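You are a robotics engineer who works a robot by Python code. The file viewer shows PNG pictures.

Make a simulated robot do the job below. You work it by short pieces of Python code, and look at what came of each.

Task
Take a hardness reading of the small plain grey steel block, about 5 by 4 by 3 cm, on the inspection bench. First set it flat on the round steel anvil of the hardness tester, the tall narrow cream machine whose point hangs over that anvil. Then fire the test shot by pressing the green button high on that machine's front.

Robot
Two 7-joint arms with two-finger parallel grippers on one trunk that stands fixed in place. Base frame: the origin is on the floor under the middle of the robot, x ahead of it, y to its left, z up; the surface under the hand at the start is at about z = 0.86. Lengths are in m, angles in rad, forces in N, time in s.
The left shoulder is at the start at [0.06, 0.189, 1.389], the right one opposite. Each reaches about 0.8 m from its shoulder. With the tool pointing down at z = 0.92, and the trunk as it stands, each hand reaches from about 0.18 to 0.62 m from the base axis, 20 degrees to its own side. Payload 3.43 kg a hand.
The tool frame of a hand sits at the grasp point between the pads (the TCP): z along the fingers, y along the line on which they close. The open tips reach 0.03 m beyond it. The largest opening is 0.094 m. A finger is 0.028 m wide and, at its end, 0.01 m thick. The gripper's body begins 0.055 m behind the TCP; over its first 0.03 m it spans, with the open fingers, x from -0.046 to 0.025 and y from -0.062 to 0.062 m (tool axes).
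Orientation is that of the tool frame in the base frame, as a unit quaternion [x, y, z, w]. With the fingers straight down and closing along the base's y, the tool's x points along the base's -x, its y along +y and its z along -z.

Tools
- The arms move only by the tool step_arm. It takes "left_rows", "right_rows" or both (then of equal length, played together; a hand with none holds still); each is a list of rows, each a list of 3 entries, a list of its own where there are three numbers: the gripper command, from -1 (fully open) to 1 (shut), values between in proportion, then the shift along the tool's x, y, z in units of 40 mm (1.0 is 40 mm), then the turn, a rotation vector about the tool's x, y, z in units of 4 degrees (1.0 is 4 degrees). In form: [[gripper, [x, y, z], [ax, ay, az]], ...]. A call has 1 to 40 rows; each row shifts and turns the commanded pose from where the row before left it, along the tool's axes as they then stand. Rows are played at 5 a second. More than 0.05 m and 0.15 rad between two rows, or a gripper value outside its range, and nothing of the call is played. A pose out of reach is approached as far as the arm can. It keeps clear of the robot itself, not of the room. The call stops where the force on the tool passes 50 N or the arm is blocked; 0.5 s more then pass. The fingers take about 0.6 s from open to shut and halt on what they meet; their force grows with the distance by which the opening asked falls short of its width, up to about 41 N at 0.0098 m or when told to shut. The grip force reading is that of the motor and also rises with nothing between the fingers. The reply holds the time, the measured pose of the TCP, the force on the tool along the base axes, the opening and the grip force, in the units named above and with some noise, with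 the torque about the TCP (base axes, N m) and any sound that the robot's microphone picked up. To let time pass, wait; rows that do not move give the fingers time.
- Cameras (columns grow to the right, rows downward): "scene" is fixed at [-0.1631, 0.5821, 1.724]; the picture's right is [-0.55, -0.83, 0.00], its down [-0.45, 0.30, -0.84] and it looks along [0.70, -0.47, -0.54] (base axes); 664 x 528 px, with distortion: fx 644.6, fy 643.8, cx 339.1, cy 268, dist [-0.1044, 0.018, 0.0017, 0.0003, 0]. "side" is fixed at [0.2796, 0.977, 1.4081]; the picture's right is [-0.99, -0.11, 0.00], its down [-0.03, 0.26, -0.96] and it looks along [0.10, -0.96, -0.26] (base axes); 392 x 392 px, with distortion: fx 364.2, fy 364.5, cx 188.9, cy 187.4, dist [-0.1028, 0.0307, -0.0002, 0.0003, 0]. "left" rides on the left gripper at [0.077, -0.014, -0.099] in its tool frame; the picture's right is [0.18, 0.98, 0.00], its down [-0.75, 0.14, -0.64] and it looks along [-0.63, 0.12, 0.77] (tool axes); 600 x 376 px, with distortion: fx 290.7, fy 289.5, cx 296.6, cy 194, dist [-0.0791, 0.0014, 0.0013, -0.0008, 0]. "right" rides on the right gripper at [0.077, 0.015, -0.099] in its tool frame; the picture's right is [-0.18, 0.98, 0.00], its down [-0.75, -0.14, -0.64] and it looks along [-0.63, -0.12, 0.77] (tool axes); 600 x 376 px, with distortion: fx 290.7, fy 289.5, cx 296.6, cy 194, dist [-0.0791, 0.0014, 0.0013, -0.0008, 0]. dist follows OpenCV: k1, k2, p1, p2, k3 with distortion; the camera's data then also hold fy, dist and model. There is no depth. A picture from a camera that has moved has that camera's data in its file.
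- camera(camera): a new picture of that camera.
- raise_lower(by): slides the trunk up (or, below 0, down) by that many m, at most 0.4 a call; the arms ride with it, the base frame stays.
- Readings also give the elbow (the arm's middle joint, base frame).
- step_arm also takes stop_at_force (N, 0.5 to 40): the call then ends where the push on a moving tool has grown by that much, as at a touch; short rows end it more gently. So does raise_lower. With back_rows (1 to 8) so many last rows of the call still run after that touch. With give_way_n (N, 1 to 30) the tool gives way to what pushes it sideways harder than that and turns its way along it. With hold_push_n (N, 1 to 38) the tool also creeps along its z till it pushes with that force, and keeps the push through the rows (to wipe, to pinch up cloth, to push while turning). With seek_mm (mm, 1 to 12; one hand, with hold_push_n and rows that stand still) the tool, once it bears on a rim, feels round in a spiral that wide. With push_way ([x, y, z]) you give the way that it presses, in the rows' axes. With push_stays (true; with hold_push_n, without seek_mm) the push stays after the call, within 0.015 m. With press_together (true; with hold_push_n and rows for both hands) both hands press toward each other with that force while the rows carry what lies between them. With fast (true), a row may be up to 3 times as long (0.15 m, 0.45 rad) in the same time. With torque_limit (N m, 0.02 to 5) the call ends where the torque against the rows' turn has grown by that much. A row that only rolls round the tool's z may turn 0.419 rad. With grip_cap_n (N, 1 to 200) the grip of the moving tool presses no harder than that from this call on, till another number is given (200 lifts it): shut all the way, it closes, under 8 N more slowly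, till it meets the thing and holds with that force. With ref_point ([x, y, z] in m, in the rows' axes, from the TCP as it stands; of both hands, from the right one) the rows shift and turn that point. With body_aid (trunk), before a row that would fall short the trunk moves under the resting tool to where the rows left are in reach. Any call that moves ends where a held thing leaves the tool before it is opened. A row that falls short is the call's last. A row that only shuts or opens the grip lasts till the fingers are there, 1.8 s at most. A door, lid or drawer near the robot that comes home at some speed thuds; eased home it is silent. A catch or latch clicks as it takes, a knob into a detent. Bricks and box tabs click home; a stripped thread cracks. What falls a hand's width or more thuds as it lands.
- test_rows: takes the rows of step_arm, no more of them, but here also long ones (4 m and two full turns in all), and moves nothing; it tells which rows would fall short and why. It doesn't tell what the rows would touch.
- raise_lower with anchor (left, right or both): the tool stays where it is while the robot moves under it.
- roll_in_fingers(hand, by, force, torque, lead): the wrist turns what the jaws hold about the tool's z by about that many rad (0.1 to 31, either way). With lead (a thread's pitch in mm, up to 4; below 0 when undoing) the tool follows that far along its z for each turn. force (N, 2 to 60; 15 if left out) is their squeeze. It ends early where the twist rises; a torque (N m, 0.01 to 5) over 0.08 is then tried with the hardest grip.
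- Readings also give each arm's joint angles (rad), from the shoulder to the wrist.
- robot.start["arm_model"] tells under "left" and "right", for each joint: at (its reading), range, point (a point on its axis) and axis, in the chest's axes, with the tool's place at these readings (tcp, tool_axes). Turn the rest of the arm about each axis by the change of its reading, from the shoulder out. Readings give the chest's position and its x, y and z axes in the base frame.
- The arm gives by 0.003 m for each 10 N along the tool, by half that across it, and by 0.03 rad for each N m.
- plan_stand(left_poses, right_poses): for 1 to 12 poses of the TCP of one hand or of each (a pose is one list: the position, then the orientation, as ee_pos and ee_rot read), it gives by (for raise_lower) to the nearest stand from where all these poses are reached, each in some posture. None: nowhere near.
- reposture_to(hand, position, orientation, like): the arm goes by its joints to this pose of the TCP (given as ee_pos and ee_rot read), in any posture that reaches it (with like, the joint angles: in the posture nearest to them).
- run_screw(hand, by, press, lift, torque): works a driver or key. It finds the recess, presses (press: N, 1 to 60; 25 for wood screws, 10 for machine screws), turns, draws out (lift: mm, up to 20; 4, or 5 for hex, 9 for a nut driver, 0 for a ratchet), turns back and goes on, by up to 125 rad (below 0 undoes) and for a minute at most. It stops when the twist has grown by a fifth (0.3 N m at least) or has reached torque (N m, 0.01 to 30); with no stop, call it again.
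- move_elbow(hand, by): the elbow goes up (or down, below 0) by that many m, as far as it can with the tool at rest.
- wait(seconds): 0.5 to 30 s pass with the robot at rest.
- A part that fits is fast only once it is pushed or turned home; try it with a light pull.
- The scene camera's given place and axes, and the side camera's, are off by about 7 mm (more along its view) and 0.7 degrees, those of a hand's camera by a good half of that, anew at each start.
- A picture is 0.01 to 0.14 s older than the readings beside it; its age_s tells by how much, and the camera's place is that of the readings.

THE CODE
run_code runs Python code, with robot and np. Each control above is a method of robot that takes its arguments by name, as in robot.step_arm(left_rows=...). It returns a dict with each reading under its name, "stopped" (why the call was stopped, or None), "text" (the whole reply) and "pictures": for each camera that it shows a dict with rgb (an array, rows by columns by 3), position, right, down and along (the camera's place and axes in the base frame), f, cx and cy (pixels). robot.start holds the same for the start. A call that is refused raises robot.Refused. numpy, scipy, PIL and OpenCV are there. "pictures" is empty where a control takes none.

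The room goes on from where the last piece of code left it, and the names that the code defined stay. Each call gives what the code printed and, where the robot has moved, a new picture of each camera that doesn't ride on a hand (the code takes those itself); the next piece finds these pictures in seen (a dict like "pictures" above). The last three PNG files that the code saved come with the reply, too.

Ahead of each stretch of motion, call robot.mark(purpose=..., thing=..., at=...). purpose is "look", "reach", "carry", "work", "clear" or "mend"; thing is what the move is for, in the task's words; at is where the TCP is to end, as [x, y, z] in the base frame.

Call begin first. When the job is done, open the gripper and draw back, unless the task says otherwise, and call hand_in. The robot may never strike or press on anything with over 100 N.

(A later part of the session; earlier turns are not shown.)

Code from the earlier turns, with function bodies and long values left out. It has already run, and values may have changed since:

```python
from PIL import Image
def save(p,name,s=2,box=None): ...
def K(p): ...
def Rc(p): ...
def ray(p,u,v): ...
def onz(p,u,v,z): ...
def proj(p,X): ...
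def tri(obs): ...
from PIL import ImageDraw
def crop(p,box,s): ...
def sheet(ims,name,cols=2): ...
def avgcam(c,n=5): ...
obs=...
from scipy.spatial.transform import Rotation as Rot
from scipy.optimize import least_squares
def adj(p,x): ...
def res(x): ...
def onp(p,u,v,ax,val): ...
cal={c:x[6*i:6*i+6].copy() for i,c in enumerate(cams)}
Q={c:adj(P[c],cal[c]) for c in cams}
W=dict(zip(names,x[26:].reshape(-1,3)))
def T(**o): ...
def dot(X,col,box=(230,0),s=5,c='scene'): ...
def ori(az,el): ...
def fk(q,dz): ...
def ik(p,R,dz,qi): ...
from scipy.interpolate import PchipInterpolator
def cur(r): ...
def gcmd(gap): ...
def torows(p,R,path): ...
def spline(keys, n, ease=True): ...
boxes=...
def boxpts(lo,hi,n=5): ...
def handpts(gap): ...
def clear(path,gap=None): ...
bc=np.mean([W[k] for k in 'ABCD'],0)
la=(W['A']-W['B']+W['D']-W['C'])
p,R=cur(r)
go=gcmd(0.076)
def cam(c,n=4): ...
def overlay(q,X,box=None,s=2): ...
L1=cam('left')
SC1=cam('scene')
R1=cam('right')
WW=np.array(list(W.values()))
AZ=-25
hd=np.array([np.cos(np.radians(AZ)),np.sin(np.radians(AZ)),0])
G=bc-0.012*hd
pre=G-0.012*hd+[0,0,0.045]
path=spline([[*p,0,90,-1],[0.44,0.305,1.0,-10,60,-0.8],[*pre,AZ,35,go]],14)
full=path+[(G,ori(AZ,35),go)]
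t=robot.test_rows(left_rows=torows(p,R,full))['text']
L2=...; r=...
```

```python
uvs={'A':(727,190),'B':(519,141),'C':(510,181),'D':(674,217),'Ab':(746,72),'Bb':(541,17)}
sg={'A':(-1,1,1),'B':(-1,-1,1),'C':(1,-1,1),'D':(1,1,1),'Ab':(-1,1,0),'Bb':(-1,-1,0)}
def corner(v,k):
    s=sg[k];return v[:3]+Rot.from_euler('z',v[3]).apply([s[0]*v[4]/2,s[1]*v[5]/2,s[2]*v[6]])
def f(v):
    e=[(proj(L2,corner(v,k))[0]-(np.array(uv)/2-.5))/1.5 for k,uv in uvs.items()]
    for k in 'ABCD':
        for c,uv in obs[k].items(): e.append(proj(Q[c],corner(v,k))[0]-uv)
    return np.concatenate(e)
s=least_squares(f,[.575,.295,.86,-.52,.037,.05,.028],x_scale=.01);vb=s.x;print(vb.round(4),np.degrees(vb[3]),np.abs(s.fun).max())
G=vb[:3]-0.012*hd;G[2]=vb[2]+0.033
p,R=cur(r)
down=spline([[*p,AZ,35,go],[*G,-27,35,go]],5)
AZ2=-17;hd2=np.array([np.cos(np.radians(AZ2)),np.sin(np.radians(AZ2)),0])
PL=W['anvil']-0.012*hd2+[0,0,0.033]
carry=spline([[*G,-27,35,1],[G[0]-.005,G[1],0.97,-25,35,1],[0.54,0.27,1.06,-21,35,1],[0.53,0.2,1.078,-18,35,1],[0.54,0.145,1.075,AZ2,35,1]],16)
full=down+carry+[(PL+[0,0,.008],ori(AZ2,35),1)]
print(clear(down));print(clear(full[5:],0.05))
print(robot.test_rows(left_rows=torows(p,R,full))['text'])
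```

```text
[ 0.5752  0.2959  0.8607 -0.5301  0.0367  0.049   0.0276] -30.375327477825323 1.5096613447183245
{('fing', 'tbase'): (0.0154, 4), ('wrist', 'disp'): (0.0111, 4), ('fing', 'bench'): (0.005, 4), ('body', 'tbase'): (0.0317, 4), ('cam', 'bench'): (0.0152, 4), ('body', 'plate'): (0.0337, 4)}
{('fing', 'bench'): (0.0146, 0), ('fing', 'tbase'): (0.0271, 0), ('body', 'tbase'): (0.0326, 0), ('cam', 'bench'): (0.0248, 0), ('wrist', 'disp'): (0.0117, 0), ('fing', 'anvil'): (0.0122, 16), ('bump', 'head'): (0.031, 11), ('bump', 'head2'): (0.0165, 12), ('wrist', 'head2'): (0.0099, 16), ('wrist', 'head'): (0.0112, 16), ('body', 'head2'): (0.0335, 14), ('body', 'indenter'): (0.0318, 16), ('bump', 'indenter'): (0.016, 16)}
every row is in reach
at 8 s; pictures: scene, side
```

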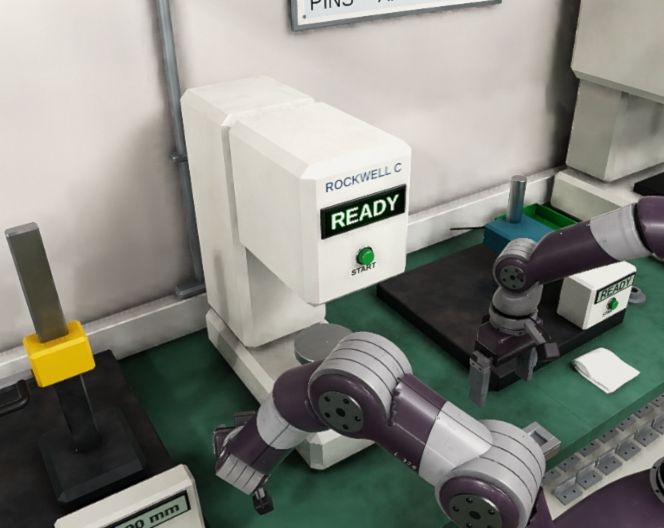

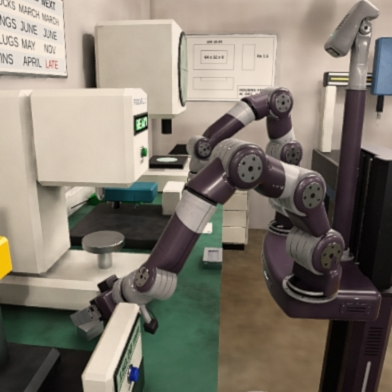

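```python
AZ=-26
G[2]=vb[2]+0.0325
down=spline([[*p,-25,35,go],[*G,AZ,35,go]],5)
robot.mark(purpose='reach',thing='small grey steel block',at=G.tolist())
r=robot.step_arm(left_rows=torows(p,R,down),stop_at_force=8)
def show(r): print(r['stopped'],{k:r[k] for k in r if k.startswith('left') or k=='time_s' or 'sound' in k})
show(r);print(G)
if r['stopped'] is None:
    r=robot.step_arm(left_rows=[[1,[0,0,0],[0,0,0]]]*2);print(r['text'])
L3=cam('left');overlay(L3,np.array([corner(vb,k) for k in sg])).save('a.png')
```

```text
None {'time_s': 10.5, 'left_ee_pos': [0.5627, 0.3017, 0.895], 'left_ee_rot': [0.202, 0.864, -0.103, 0.45], 'left_contact_force': [0.7, 0.6, -0.2], 'left_ft_torque': [0.03, 0.02, -0.02], 'left_finger_gap': 0.0769, 'left_gripper_force': 0.1, 'left_joint angles': [0.487, 0.548, 0.546, 1.557, 1.798, 0.749, -2.552], 'left_elbow': [0.2686, 0.3009, 1.2353], "left joints allow a turn about the tool's z of": [1.047, -5.585]}
[0.56430897 0.30100272 0.89320804]
time_s: 11.4
left_ee_pos: [0.5622, 0.3022, 0.8949]
left_ee_rot: [0.203, 0.864, -0.104, 0.449]
left_contact_force: [-0.9, 0.3, 0.3]
left_mean force: [-0.55, 0.2, 0.24]
left_ft_torque: [0.02, 0.01, 0.0]
left_finger_gap: 0.0539
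left_gripper_force: 41.1
left_joint angles: [0.489, 0.55, 0.545, 1.555, 1.794, 0.749, -2.548]
left_elbow: [0.2747, 0.2999, 1.2363]
right_ee_pos: [0.3477, -0.0523, 1.0391]
right_ee_rot: [0.0, 1.0, -0.001, 0.0]
right_contact_force: [0.4, -0.9, -0.2]
right_mean force: [0.02, 0.2, -0.21]
right_ft_torque: [-0.03, 0.02, -0.01]
right_finger_gap: 0.094
right_gripper_force: 0.1
right_joint angles: [-0.445, 0.185, -0.122, 2.115, 0.0, 0.963, 0.445]
right_elbow: [0.1255, -0.1563, 1.3709]
left joints allow a turn about the tool's z of: [1.047, -5.585]
trunk travel left (down, up): [-0.631, 0.359]
chest position: [0.001, 0.0007, 1.0581]
chest axes: [[1.0, 0.0, -0.0012], [0.0, 1.0, -0.0008], [0.0012, 0.0008, 1.0]]
at 11 s; pictures: scene, side, a.png
```

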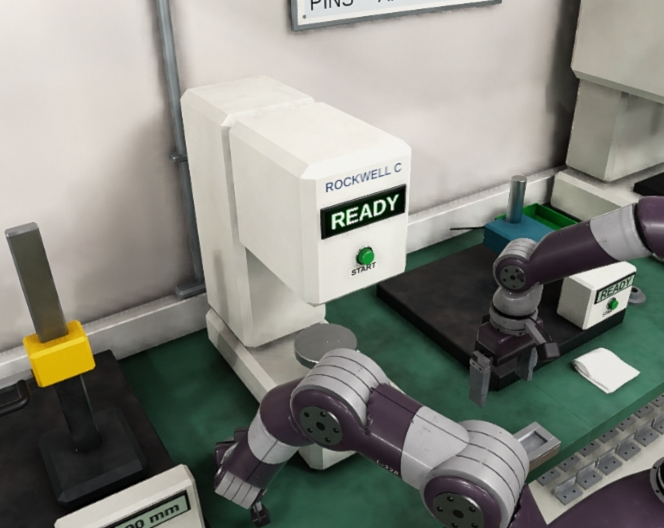

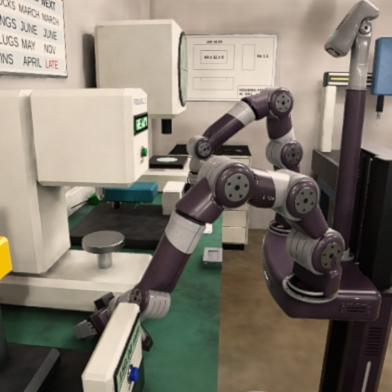

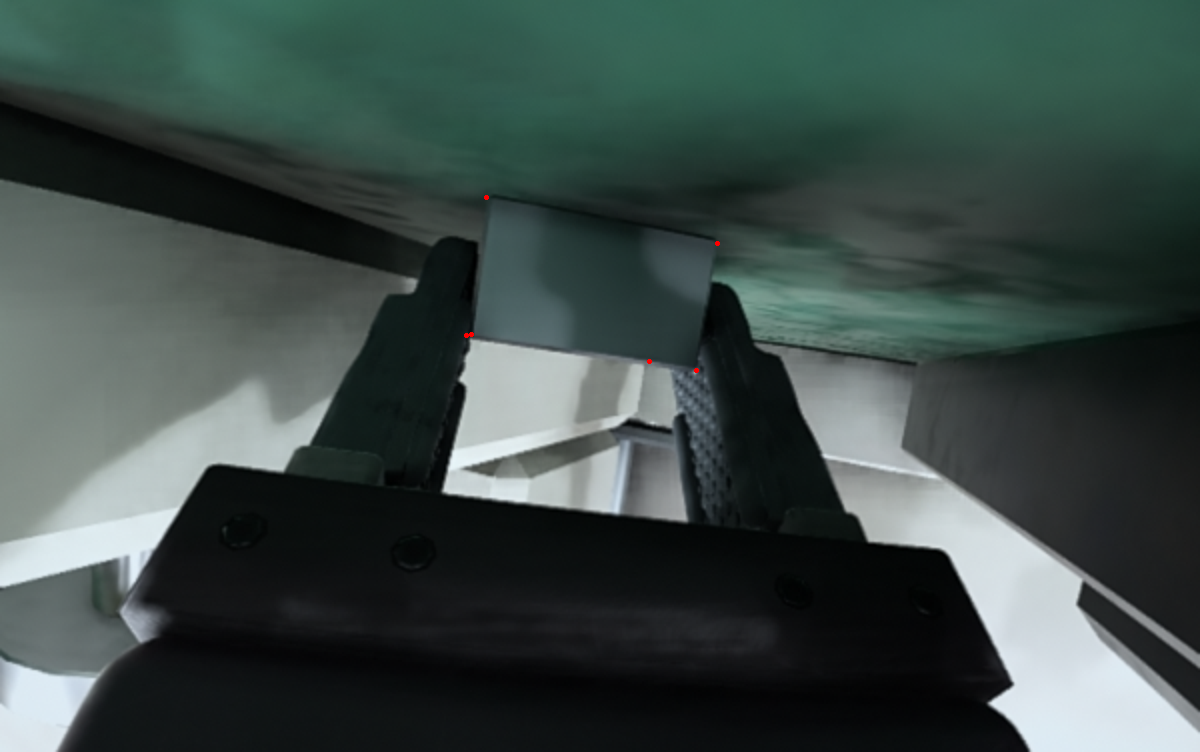

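```python
r2=robot.camera(camera='left');print(r2['text'])
L3=cam('left');im=overlay(L3,np.array([corner(vb,k) for k in sg]),(190,70,410,230),5);Image.fromarray((255*(np.array(im)/255)**0.55).astype(np.uint8)).save('a.png')
```

```text
taken
at 11 s; pictures: a.png
```

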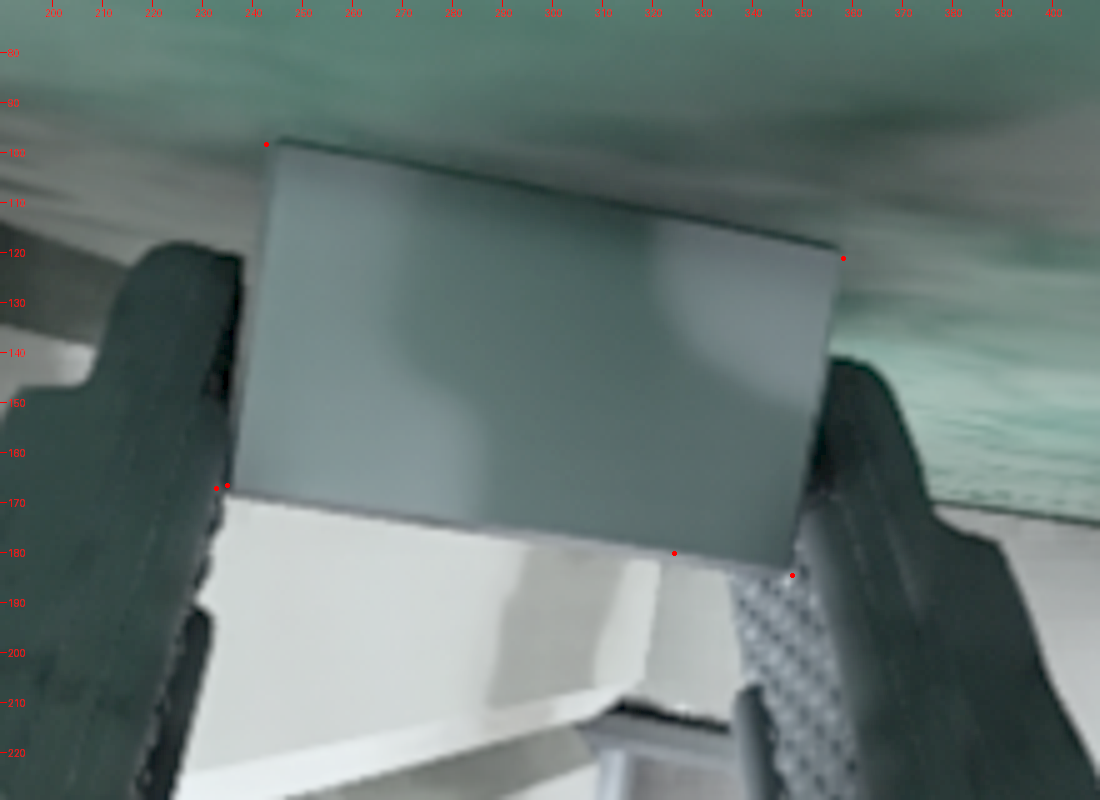

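```python
p,R=cur(r);Gp,GR=p.copy(),R
blk_t=GR.inv().apply(np.array([corner(vb,k) for k in sg])-Gp)
carry=spline([[*p,-26,35,1],[p[0]-.004,p[1]-.002,0.97,-24,35,1],[0.54,0.27,1.06,-21,35,1],[0.528,0.2,1.078,-18,35,1],[0.535,0.145,1.077,AZ2,35,1]],17)
print(clear(carry,0.054))
robot.mark(purpose='carry',thing='small grey steel block',at=PL.tolist())
r=robot.step_arm(left_rows=torows(p,R,carry));show(r)
p,R=cur(r)
ring=np.array([W['anvil']+0.055*np.array([np.cos(a),np.sin(a),0]) for a in np.arange(0,6.28,.3)]+[W['anvil'],[.586,.128,1.134]])
L4=cam('left');overlay(L4,np.r_[R.apply(blk_t)+p,ring]).save('a.png')
SD4=cam('side');overlay(SD4,np.r_[R.apply(blk_t)+p],(60,150,200,270),8).save('b.png')
```

```text
{('fing', 'bench'): (0.015, 0), ('fing', 'tbase'): (0.026, 3), ('body', 'tbase'): (0.0329, 0), ('cam', 'bench'): (0.0252, 0), ('wrist', 'disp'): (0.0148, 0), ('fing', 'anvil'): (0.0202, 11), ('bump', 'head2'): (0.0163, 14), ('bump', 'head'): (0.031, 12), ('wrist', 'head2'): (0.0267, 16), ('wrist', 'head'): (0.0322, 16), ('body', 'head2'): (0.0327, 16)}
None {'time_s': 15.3, 'left_ee_pos': [0.5353, 0.1435, 1.0768], 'left_ee_rot': [0.13, 0.877, -0.069, 0.457], 'left_contact_force': [-0.5, 0.5, -3.3], 'left_ft_torque': [0.02, 0.07, 0.01], 'left_finger_gap': 0.0539, 'left_gripper_force': 41.0, 'left_joint angles': [0.012, -0.017, 0.414, 1.916, 1.977, 0.274, -2.171], 'left_elbow': [0.15, 0.19, 1.3511], "left joints allow a turn about the tool's z of": [1.396, -5.236]}
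at 15 s; pictures: scene, side, a.png, b.png
```

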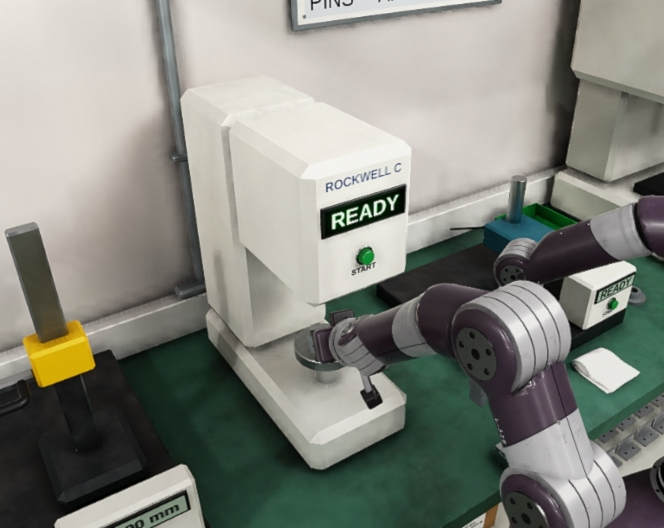

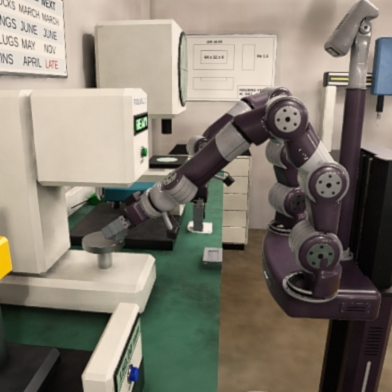

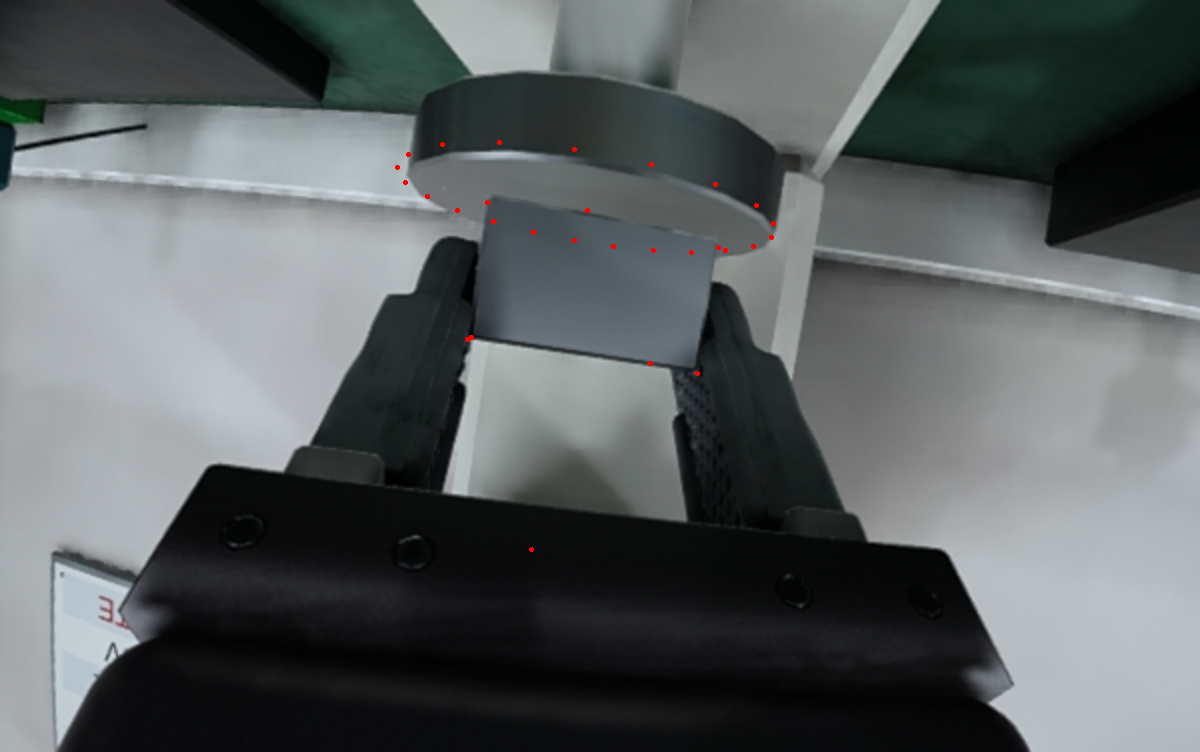

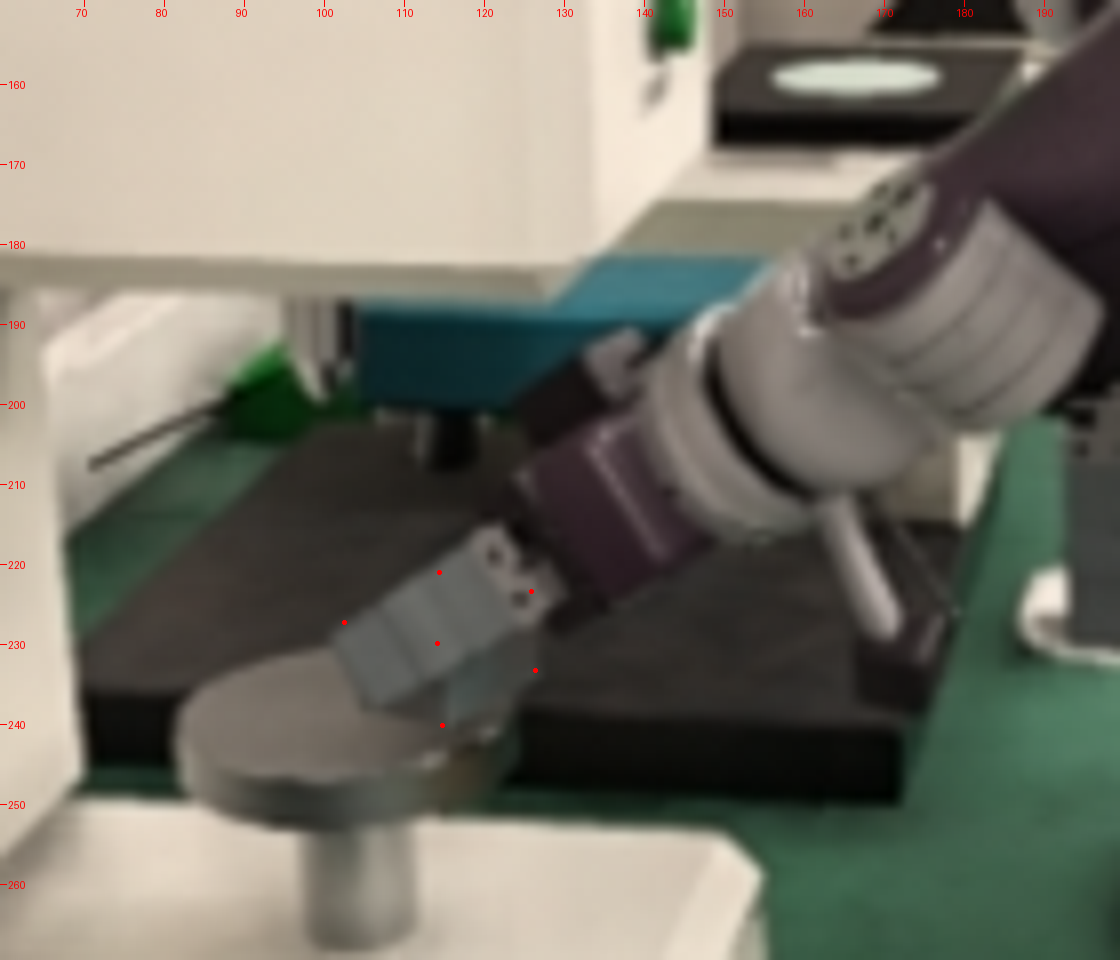

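```python
bot_t=GR.inv().apply(vb[:3]-Gp)
AN=np.array([0.5865,0.1298,1.029])
Rp=ori(AZ2,35);PL=AN-Rp.apply(bot_t);print(PL)
path=[(p+(PL+[0,0,.006]-p)*t,Rp,1) for t in (.3,.65,.93)]+[(PL+[0,0,z],Rp,1) for z in (.004,.002,0,-.002,-.004)]
print(clear(path[:6],0.054))
robot.mark(purpose='carry',thing='small grey steel block',at=PL.tolist())
r=robot.step_arm(left_rows=torows(p,R,path),stop_at_force=4);print(r['text'])
p,R=cur(r)
L5=cam('left');overlay(L5,np.r_[R.apply(blk_t)+p]).save('a.png')
SD5=cam('side');overlay(SD5,np.r_[R.apply(blk_t)+p],(60,150,200,270),8).save('b.png')
```

```text
[0.57262837 0.13397617 1.06316322]
{('fing', 'anvil'): (0.0065, 5), ('body', 'head2'): (0.0338, 0), ('bump', 'head'): (0.0345, 0), ('bump', 'head2'): (0.0195, 0), ('wrist', 'head'): (0.0136, 3), ('wrist', 'head2'): (0.0118, 2), ('bump', 'indenter'): (0.0181, 3), ('body', 'indenter'): (0.0343, 3)}
time_s: 18.1
left_ee_pos: [0.5736, 0.1351, 1.0654]
left_ee_rot: [0.13, 0.877, -0.069, 0.458]
left_contact_force: [0.3, -0.8, -3.9]
left_ft_torque: [0.03, 0.08, -0.01]
left_finger_gap: 0.0539
left_gripper_force: 40.9
left_joint angles: [-0.016, 0.105, 0.419, 1.775, 1.981, 0.25, -2.154]
left_elbow: [0.1896, 0.1872, 1.3376]
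right_ee_pos: [0.3455, -0.053, 1.0402]
right_ee_rot: [0.0, 1.0, -0.001, 0.0]
right_contact_force: [0.2, 0.3, -0.2]
right_ft_torque: [0.01, -0.01, -0.01]
right_finger_gap: 0.094
right_gripper_force: 0.0
right_joint angles: [-0.445, 0.185, -0.12, 2.117, 0.0, 0.96, 0.445]
right_elbow: [0.1311, -0.1585, 1.3728]
left joints allow a turn about the tool's z of: [1.745, -5.236]
trunk travel left (down, up): [-0.632, 0.358]
chest position: [0.003, 0.0004, 1.0591]
chest axes: [[1.0, 0.0, -0.0015], [0.0, 1.0, -0.0003], [0.0015, 0.0003, 1.0]]
stopped in row 7 (left hand): the force on the tool changed by as much as was asked; the commanded pose now lies on the row's line, as far along as the tool got
at 18 s; pictures: scene, side, a.png, b.png
```

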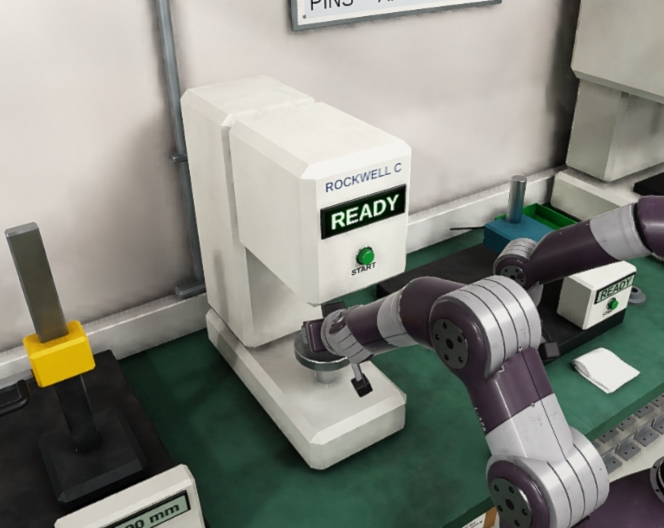

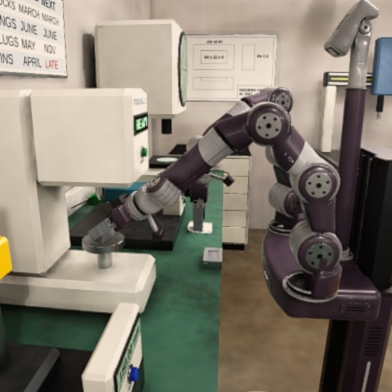

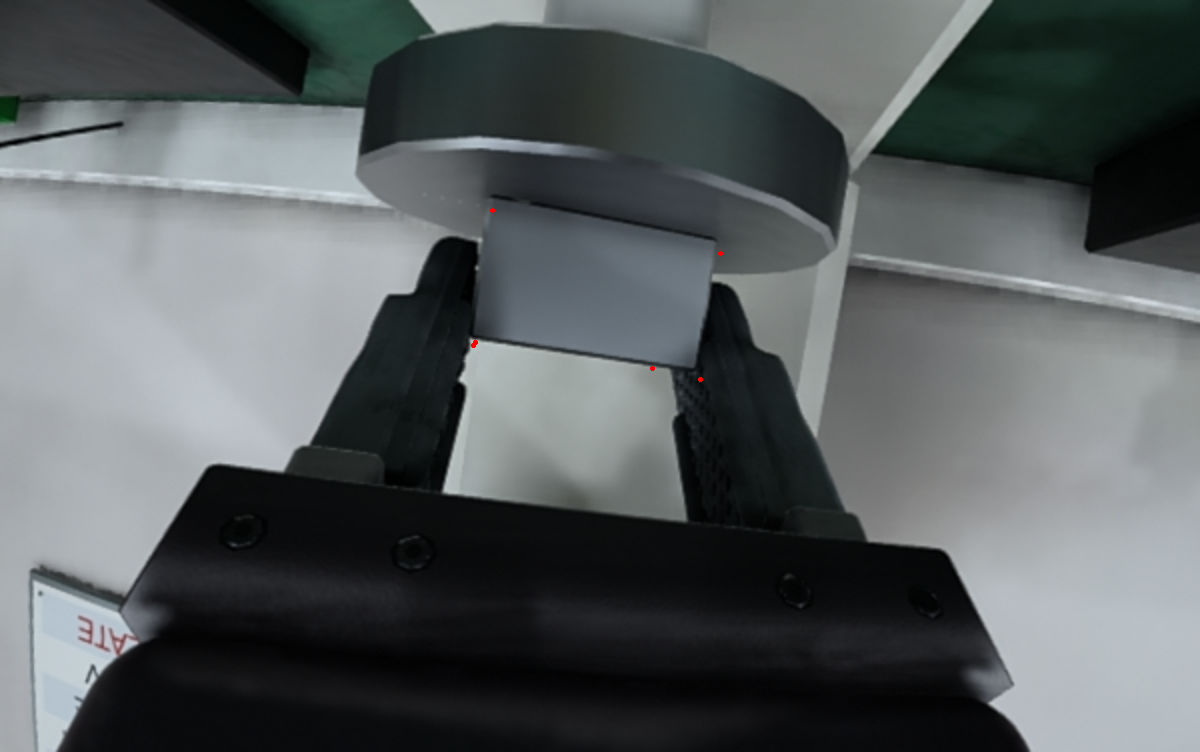

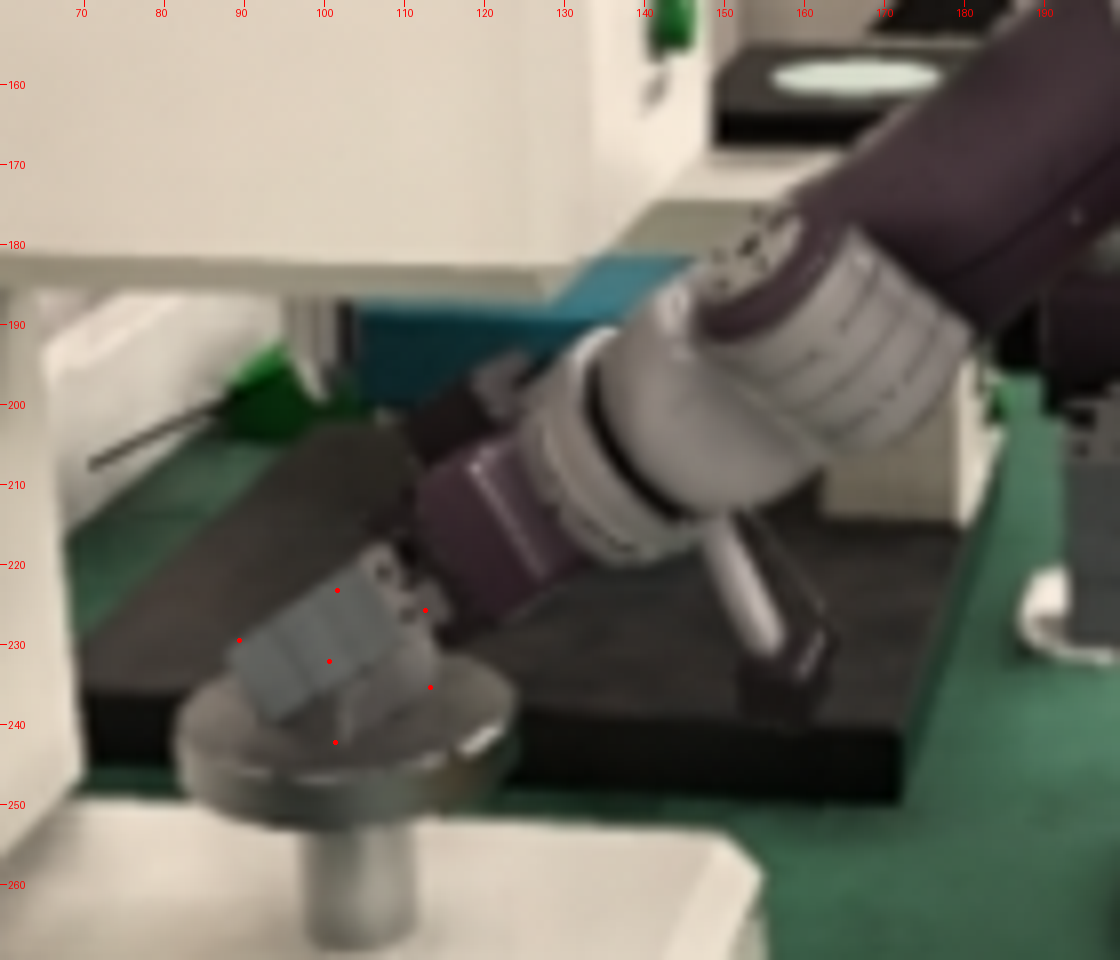

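```python
r=robot.wait(seconds=0.5);show(r)
p,R=cur(r)
BT=W['btn'].copy()
EL=25
Rb=ori(-5,EL);lead=np.array([-0.014,0,0.03])
PB=BT+[0,0,0.002]-Rb.apply(lead);print(PB)
preB=PB-[0.025,0,0]
b1=p-0.06*hd2+[0,0,0.008]
out=spline([[*p,AZ2,35,go],[*b1,AZ2,35,go],[0.445,0.16,1.115,-17,35,go],[0.405,0.145,1.2,-13,32,0.5],[*preB,-5,EL,1]],16)
print(clear(out))
print(robot.test_rows(left_rows=torows(p,R,out+[(PB+[.006,0,0],Rb,1)]))['text'])
q=np.array(r['left_joint angles'])
for pp,RR,g in out:
    q,e=ik(pp,RR,-0.33,q);print(pp.round(3),round(e,4),q.round(2))
```

```text
None {'time_s': 18.6, 'left_ee_pos': [0.5735, 0.1351, 1.0654], 'left_ee_rot': [0.131, 0.877, -0.07, 0.458], 'left_contact_force': [0.3, -0.7, -3.5], 'left_mean force': [0.18, 0.22, -3.36], 'left_ft_torque': [0.04, 0.04, -0.01], 'left_finger_gap': 0.0539, 'left_gripper_force': 40.7, 'left_joint angles': [-0.016, 0.105, 0.419, 1.775, 1.981, 0.25, -2.154], 'left_elbow': [0.1896, 0.1872, 1.3376]}
[0.43266614 0.13269124 1.26123087]
{('fing', 'anvil'): (0.009, 0), ('bump', 'head2'): (0.0223, 3), ('bump', 'indenter'): (0.0266, 0), ('wrist', 'head'): (0.0216, 0), ('wrist', 'head2'): (0.0185, 0), ('bump', 'head'): (0.0341, 4)}
every row is in reach
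[0.564 0.139 1.066] 0.0 [-0.    0.08  0.43  1.8   1.98  0.26 -2.16]
[0.552 0.143 1.067] 0.0 [ 0.01  0.04  0.45  1.84  1.99  0.28 -2.18]
[0.537 0.148 1.069] 0.0 [ 0.03 -0.02  0.46  1.89  1.99  0.29 -2.19]
[0.52  0.152 1.073] 0.0 [ 0.04 -0.07  0.46  1.95  1.98  0.3  -2.2 ]
[0.5   0.155 1.078] 0.0 [ 0.06 -0.13  0.45  2.02  1.95  0.31 -2.18]
[0.478 0.158 1.089] 0.0 [ 0.07 -0.19  0.39  2.11  1.88  0.32 -2.11]
[0.457 0.16  1.104] 0.0 [ 0.09 -0.23  0.29  2.21  1.76  0.32 -1.99]
[0.441 0.16  1.12 ] 0.0 [ 0.09 -0.25  0.18  2.29  1.59  0.32 -1.82]
[0.426 0.157 1.14 ] 0.0 [ 0.08 -0.27  0.07  2.35  1.39  0.31 -1.6 ]
[0.414 0.153 1.163] 0.0 [ 0.05 -0.3  -0.03  2.39  1.14  0.29 -1.3 ]
[0.407 0.148 1.185] 0.0 [ 0.01 -0.3  -0.13  2.41  0.86  0.28 -0.98]
[0.405 0.144 1.206] 0.0 [-0.03 -0.3  -0.19  2.39  0.6   0.28 -0.68]
[0.405 0.14  1.224] 0.0 [-0.09 -0.3  -0.23  2.38  0.33  0.27 -0.37]
[0.406 0.137 1.239] 0.0001 [-0.14 -0.3  -0.25  2.36  0.02  0.26 -0.02]
[0.407 0.135 1.252] 0.0001 [-0.19 -0.3  -0.27  2.35 -0.28  0.27  0.3 ]
[0.408 0.133 1.261] 0.0 [-0.23 -0.3  -0.29  2.34 -0.48  0.29  0.53]
at 19 s; pictures: scene, side
```

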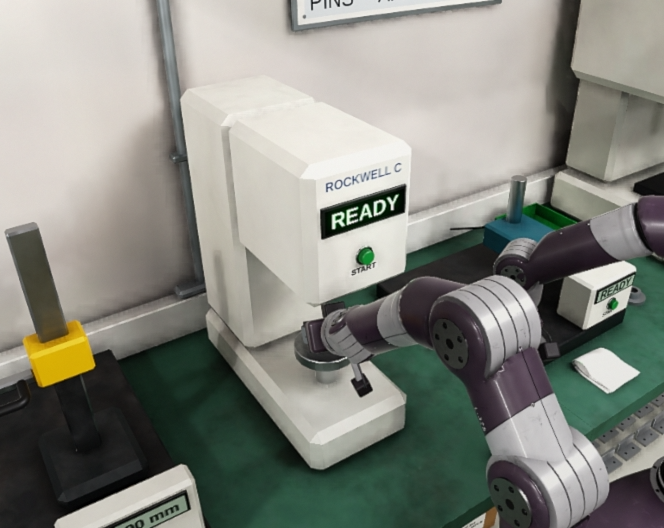

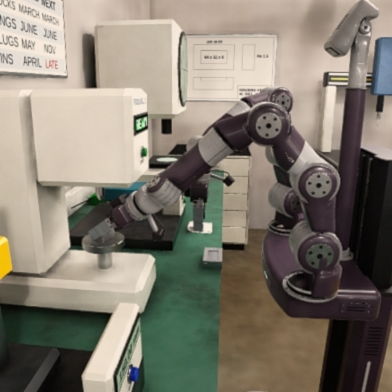

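```python
robot.mark(purpose='carry',thing='small grey steel block',at=(p-[0,0,.001]).tolist())
r=robot.step_arm(left_rows=torows(p,R,[(p-[0,0,.001],R,1)]));show(r)
p,R=cur(r)
for az,el in [(-12,28),(-10,30),(-12,32),(-8,32)]:
    Rb=ori(az,el);PB=BT+[0,0,0.001]-Rb.apply([-0.014,0.003,0.03]);preB=PB-[0.025,0,0]
    out=spline([[*p,AZ2,35,go],[*b1,AZ2,35,go],[0.445,0.16,1.115,-17,35,go],[0.405,0.148,1.2,-15,34,0.5],[*preB,az,el,1]],16)
    q=np.array(r['left_joint angles']);qs=[]
    for pp,RR,g in out+[(PB,Rb,1)]:
        q,e=ik(pp,RR,-0.33,q);qs.append(q)
    print(az,el,np.array(qs)[7:,4].round(2),np.array(qs)[7:,5].round(2))
```

```text
None {'time_s': 18.9, 'left_ee_pos': [0.5735, 0.1351, 1.0654], 'left_ee_rot': [0.13, 0.877, -0.069, 0.458], 'left_contact_force': [0.4, -0.1, -1.6], 'left_ft_torque': [0.08, 0.02, 0.0], 'left_finger_gap': 0.0539, 'left_gripper_force': 41.2, 'left_joint angles': [-0.016, 0.103, 0.422, 1.773, 1.984, 0.25, -2.159], 'left_elbow': [0.1896, 0.1872, 1.3376], "left joints allow a turn about the tool's z of": [1.745, -5.236]}
-12 28 [1.59 1.36 1.08 0.83 0.65 0.54 0.44 0.36 0.29 0.34] [0.32 0.32 0.32 0.35 0.37 0.38 0.37 0.36 0.35 0.33]
-10 30 [1.58 1.35 1.07 0.83 0.64 0.48 0.32 0.18 0.08 0.12] [0.32 0.32 0.33 0.35 0.37 0.38 0.39 0.39 0.4  0.37]
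-12 32 [1.58 1.35 1.07 0.82 0.63 0.49 0.37 0.27 0.21 0.24] [0.32 0.32 0.33 0.35 0.38 0.4  0.43 0.45 0.46 0.44]
-8 32 [ 1.58  1.34  1.07  0.82  0.62  0.41  0.21  0.04 -0.08 -0.04] [0.32 0.32 0.33 0.35 0.38 0.39 0.41 0.43 0.45 0.43]
at 19 s; pictures: scene, side
```

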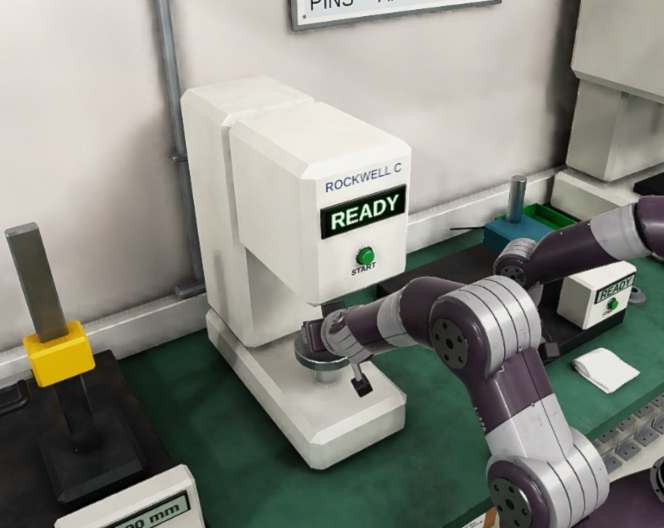

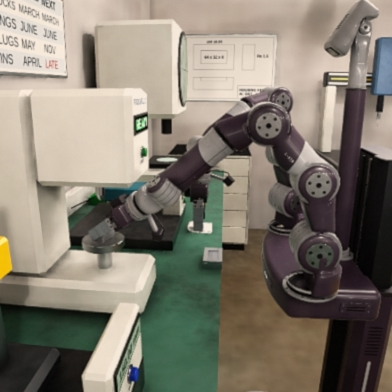

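```python
az,el=-10,30
Rb=ori(az,el);PB=BT+[0,0,0.001]-Rb.apply([-0.014,0.003,0.03]);preB=PB-[0.025,0,0]
out=spline([[*p,AZ2,35,go],[*b1,AZ2,35,go],[0.445,0.16,1.115,-17,35,go],[0.407,0.148,1.2,-15,34,0.5],[*preB,az,el,1]],17)
print(clear(out))
t=robot.test_rows(left_rows=torows(p,R,out+[(PB+[.006,0,0],Rb,1)]))['text'];print(t)
if 'every row' in t:
    robot.mark(purpose='clear',thing='small grey steel block',at=out[6][0].tolist())
    rows=torows(p,R,out)
    r=robot.step_arm(left_rows=[[go,[0,0,0],[0,0,0]]]+rows[:7]);show(r)
    L6=cam('left',2);overlay(L6,ring).save('c.png')
    if r['stopped'] is None:
        robot.mark(purpose='reach',thing='green button',at=PB.tolist())
        r=robot.step_arm(left_rows=rows[7:]);show(r);print(preB)
    p,R=cur(r)
    L7=cam('left');overlay(L7,np.array([BT,p+R.apply(lead)])).save('a.png')
    SD7=cam('side');SC7=cam('scene')
    sheet([overlay(SD7,np.array([BT,p+R.apply(lead)]),(70,130,200,270),6),overlay(SC7,np.array([BT,p+R.apply(lead),W['anvil']+[0,0,.028]]),(280,230,420,380),5)],'b.png')
```

```text
{('fing', 'anvil'): (0.009, 0), ('bump', 'head2'): (0.0224, 3), ('bump', 'indenter'): (0.026, 0), ('wrist', 'head'): (0.0211, 0), ('wrist', 'head2'): (0.0181, 0), ('bump', 'head'): (0.034, 4), ('fing', 'head'): (0.0336, 12)}
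every row is in reach
None {'time_s': 21.2, 'left_ee_pos': [0.4627, 0.1589, 1.096], 'left_ee_rot': [0.131, 0.878, -0.066, 0.456], 'left_contact_force': [0.7, 0.2, 0.7], 'left_ft_torque': [0.0, -0.01, -0.01], 'left_finger_gap': 0.0757, 'left_gripper_force': 0.2, 'left_joint angles': [0.073, -0.18, 0.269, 2.229, 1.895, 0.312, -2.131], 'left_elbow': [0.0826, 0.1889, 1.3733], "left joints allow a turn about the tool's z of": [1.047, -5.236]}
None {'time_s': 23.8, 'left_ee_pos': [0.4057, 0.1315, 1.2624], 'left_ee_rot': [0.076, 0.863, -0.042, 0.498], 'left_contact_force': [-0.3, 0.2, 0.6], 'left_ft_torque': [0.0, 0.02, 0.0], 'left_finger_gap': 0.0001, 'left_gripper_force': 27.9, 'left_joint angles': [-0.155, -0.295, -0.255, 2.25, 0.042, 0.396, -0.051], 'left_elbow': [-0.0369, 0.2063, 1.3674], "left joints allow a turn about the tool's z of": [2.967, -2.967]}
[0.4076454  0.1325785  1.26311627]
at 24 s; pictures: scene, side, c.png, a.png, b.png
```

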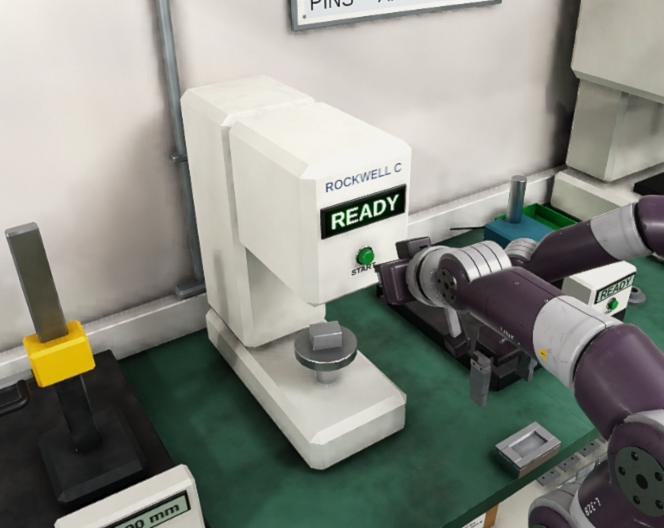

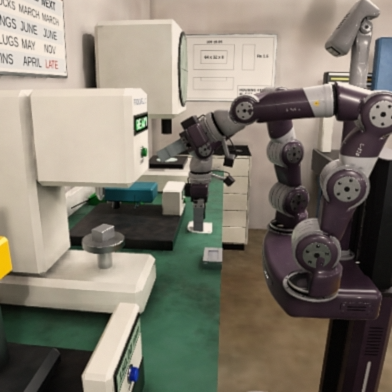

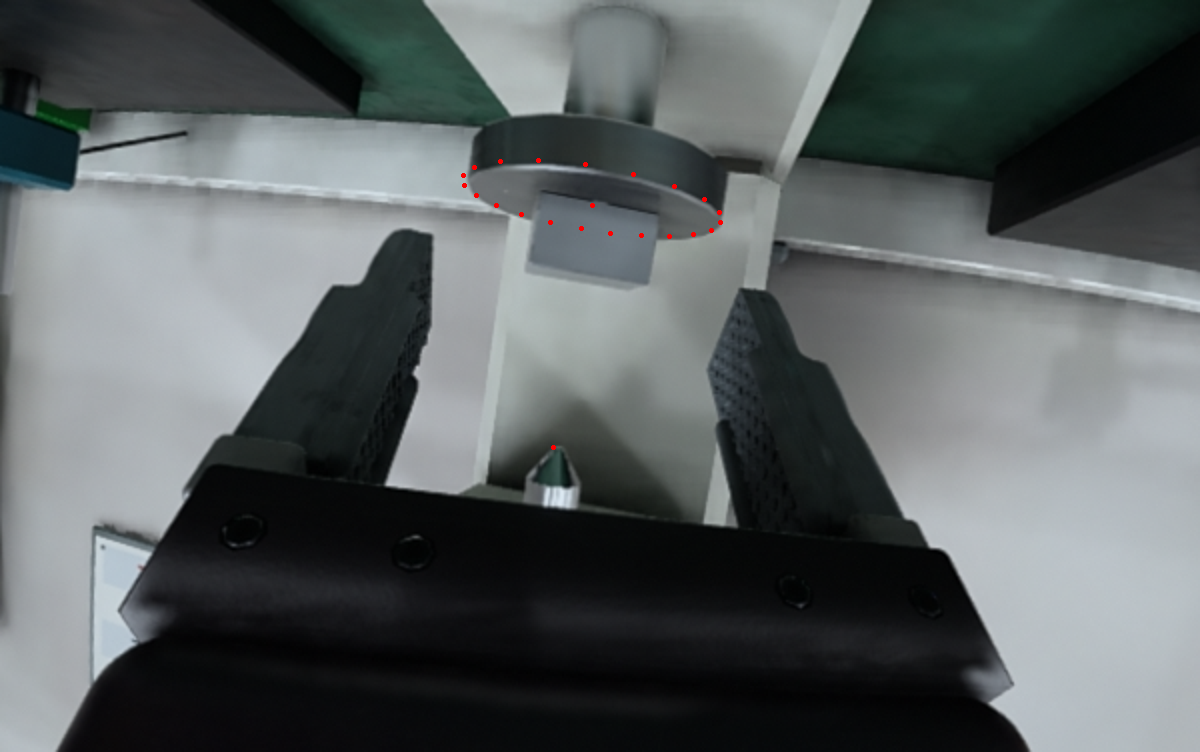

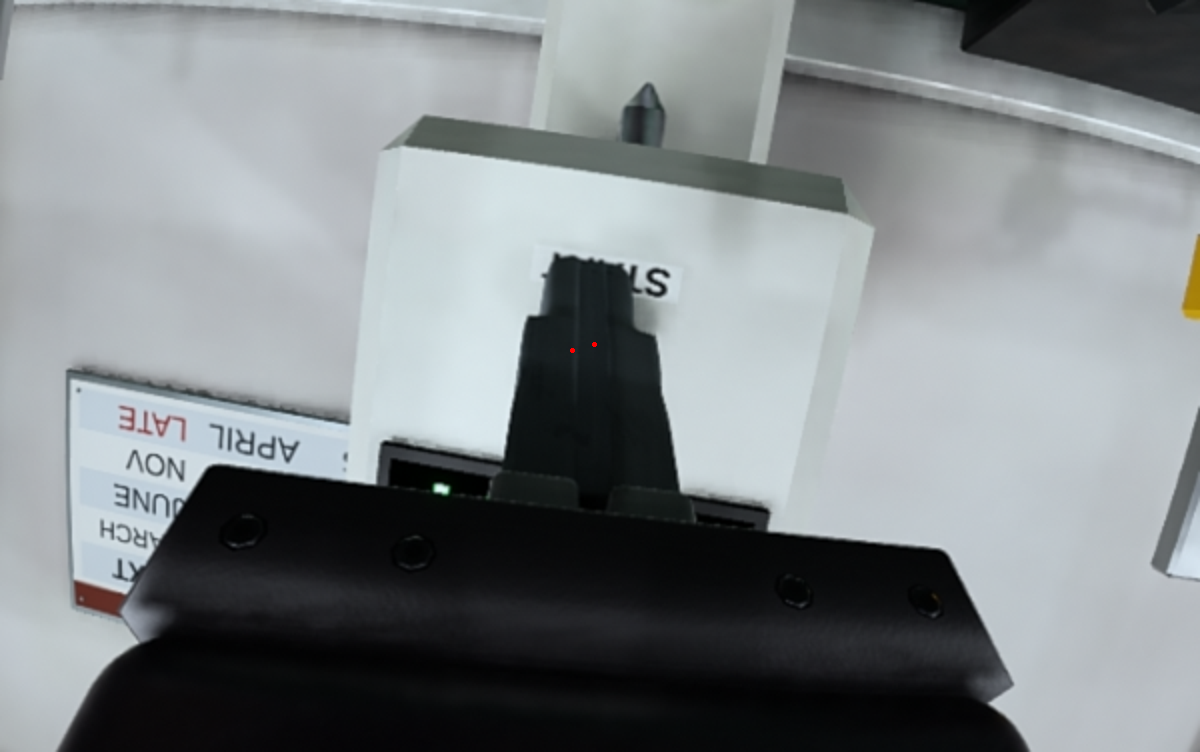

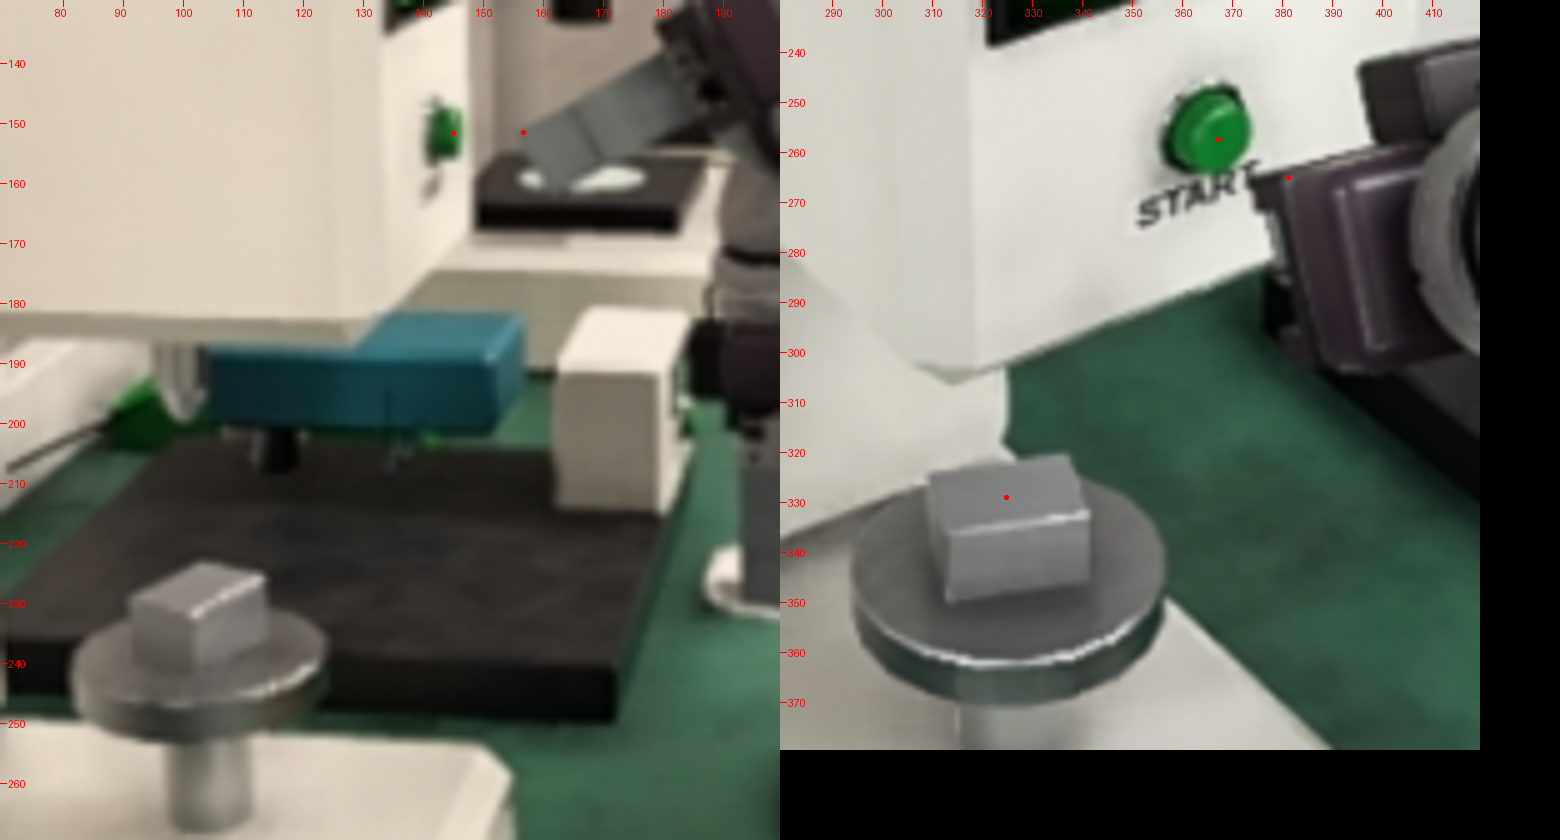

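```python
p,R=cur(r)
tg=PB+[0,0.001,0]
path=[(tg+[d,0,0],R,1) for d in (-0.014,-0.004,-0.001,0.002,0.004,0.006,0.008,0.010)]
path+=[(tg+[-0.002,0,0],R,1),(tg+[-0.022,0,0],R,1)]
robot.mark(purpose='work',thing='green button',at=(tg+[0.004,0,0]).tolist())
r=robot.step_arm(left_rows=torows(p,R,path),stop_at_force=9,back_rows=2);print(r['text'])
SC8=cam('scene',1);crop(SC8,(280,150,440,380),4).save('a.png')
```

```text
time_s: 27.3
left_ee_pos: [0.4075, 0.1346, 1.2615]
left_ee_rot: [0.077, 0.863, -0.042, 0.498]
left_contact_force: [-0.2, -0.1, -0.1]
left_ft_torque: [0.01, 0.0, 0.02]
left_finger_gap: 0.0001
left_gripper_force: 27.7
left_joint angles: [-0.138, -0.3, -0.243, 2.246, 0.08, 0.393, -0.096]
left_elbow: [-0.0358, 0.2043, 1.3679]
right_ee_pos: [0.345, -0.0523, 1.0387]
right_ee_rot: [0.0, 1.0, -0.001, 0.0]
right_contact_force: [1.0, -1.0, -0.4]
right_ft_torque: [0.02, 0.01, 0.0]
right_finger_gap: 0.094
right_gripper_force: 0.0
right_joint angles: [-0.443, 0.169, -0.082, 2.1, 0.0, 0.956, 0.445]
right_elbow: [0.1267, -0.1555, 1.3717]
left joints allow a turn about the tool's z of: [2.967, -3.142]
a touch in row 7; it went on from row 9
trunk travel left (down, up): [-0.633, 0.357]
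chest position: [0.0004, 0.0007, 1.0602]
chest axes: [[1.0, 0.0, -0.0007], [0.0, 1.0, -0.0003], [0.0007, 0.0003, 1.0]]
heard: click
at 28 s; pictures: scene, side, a.png
```

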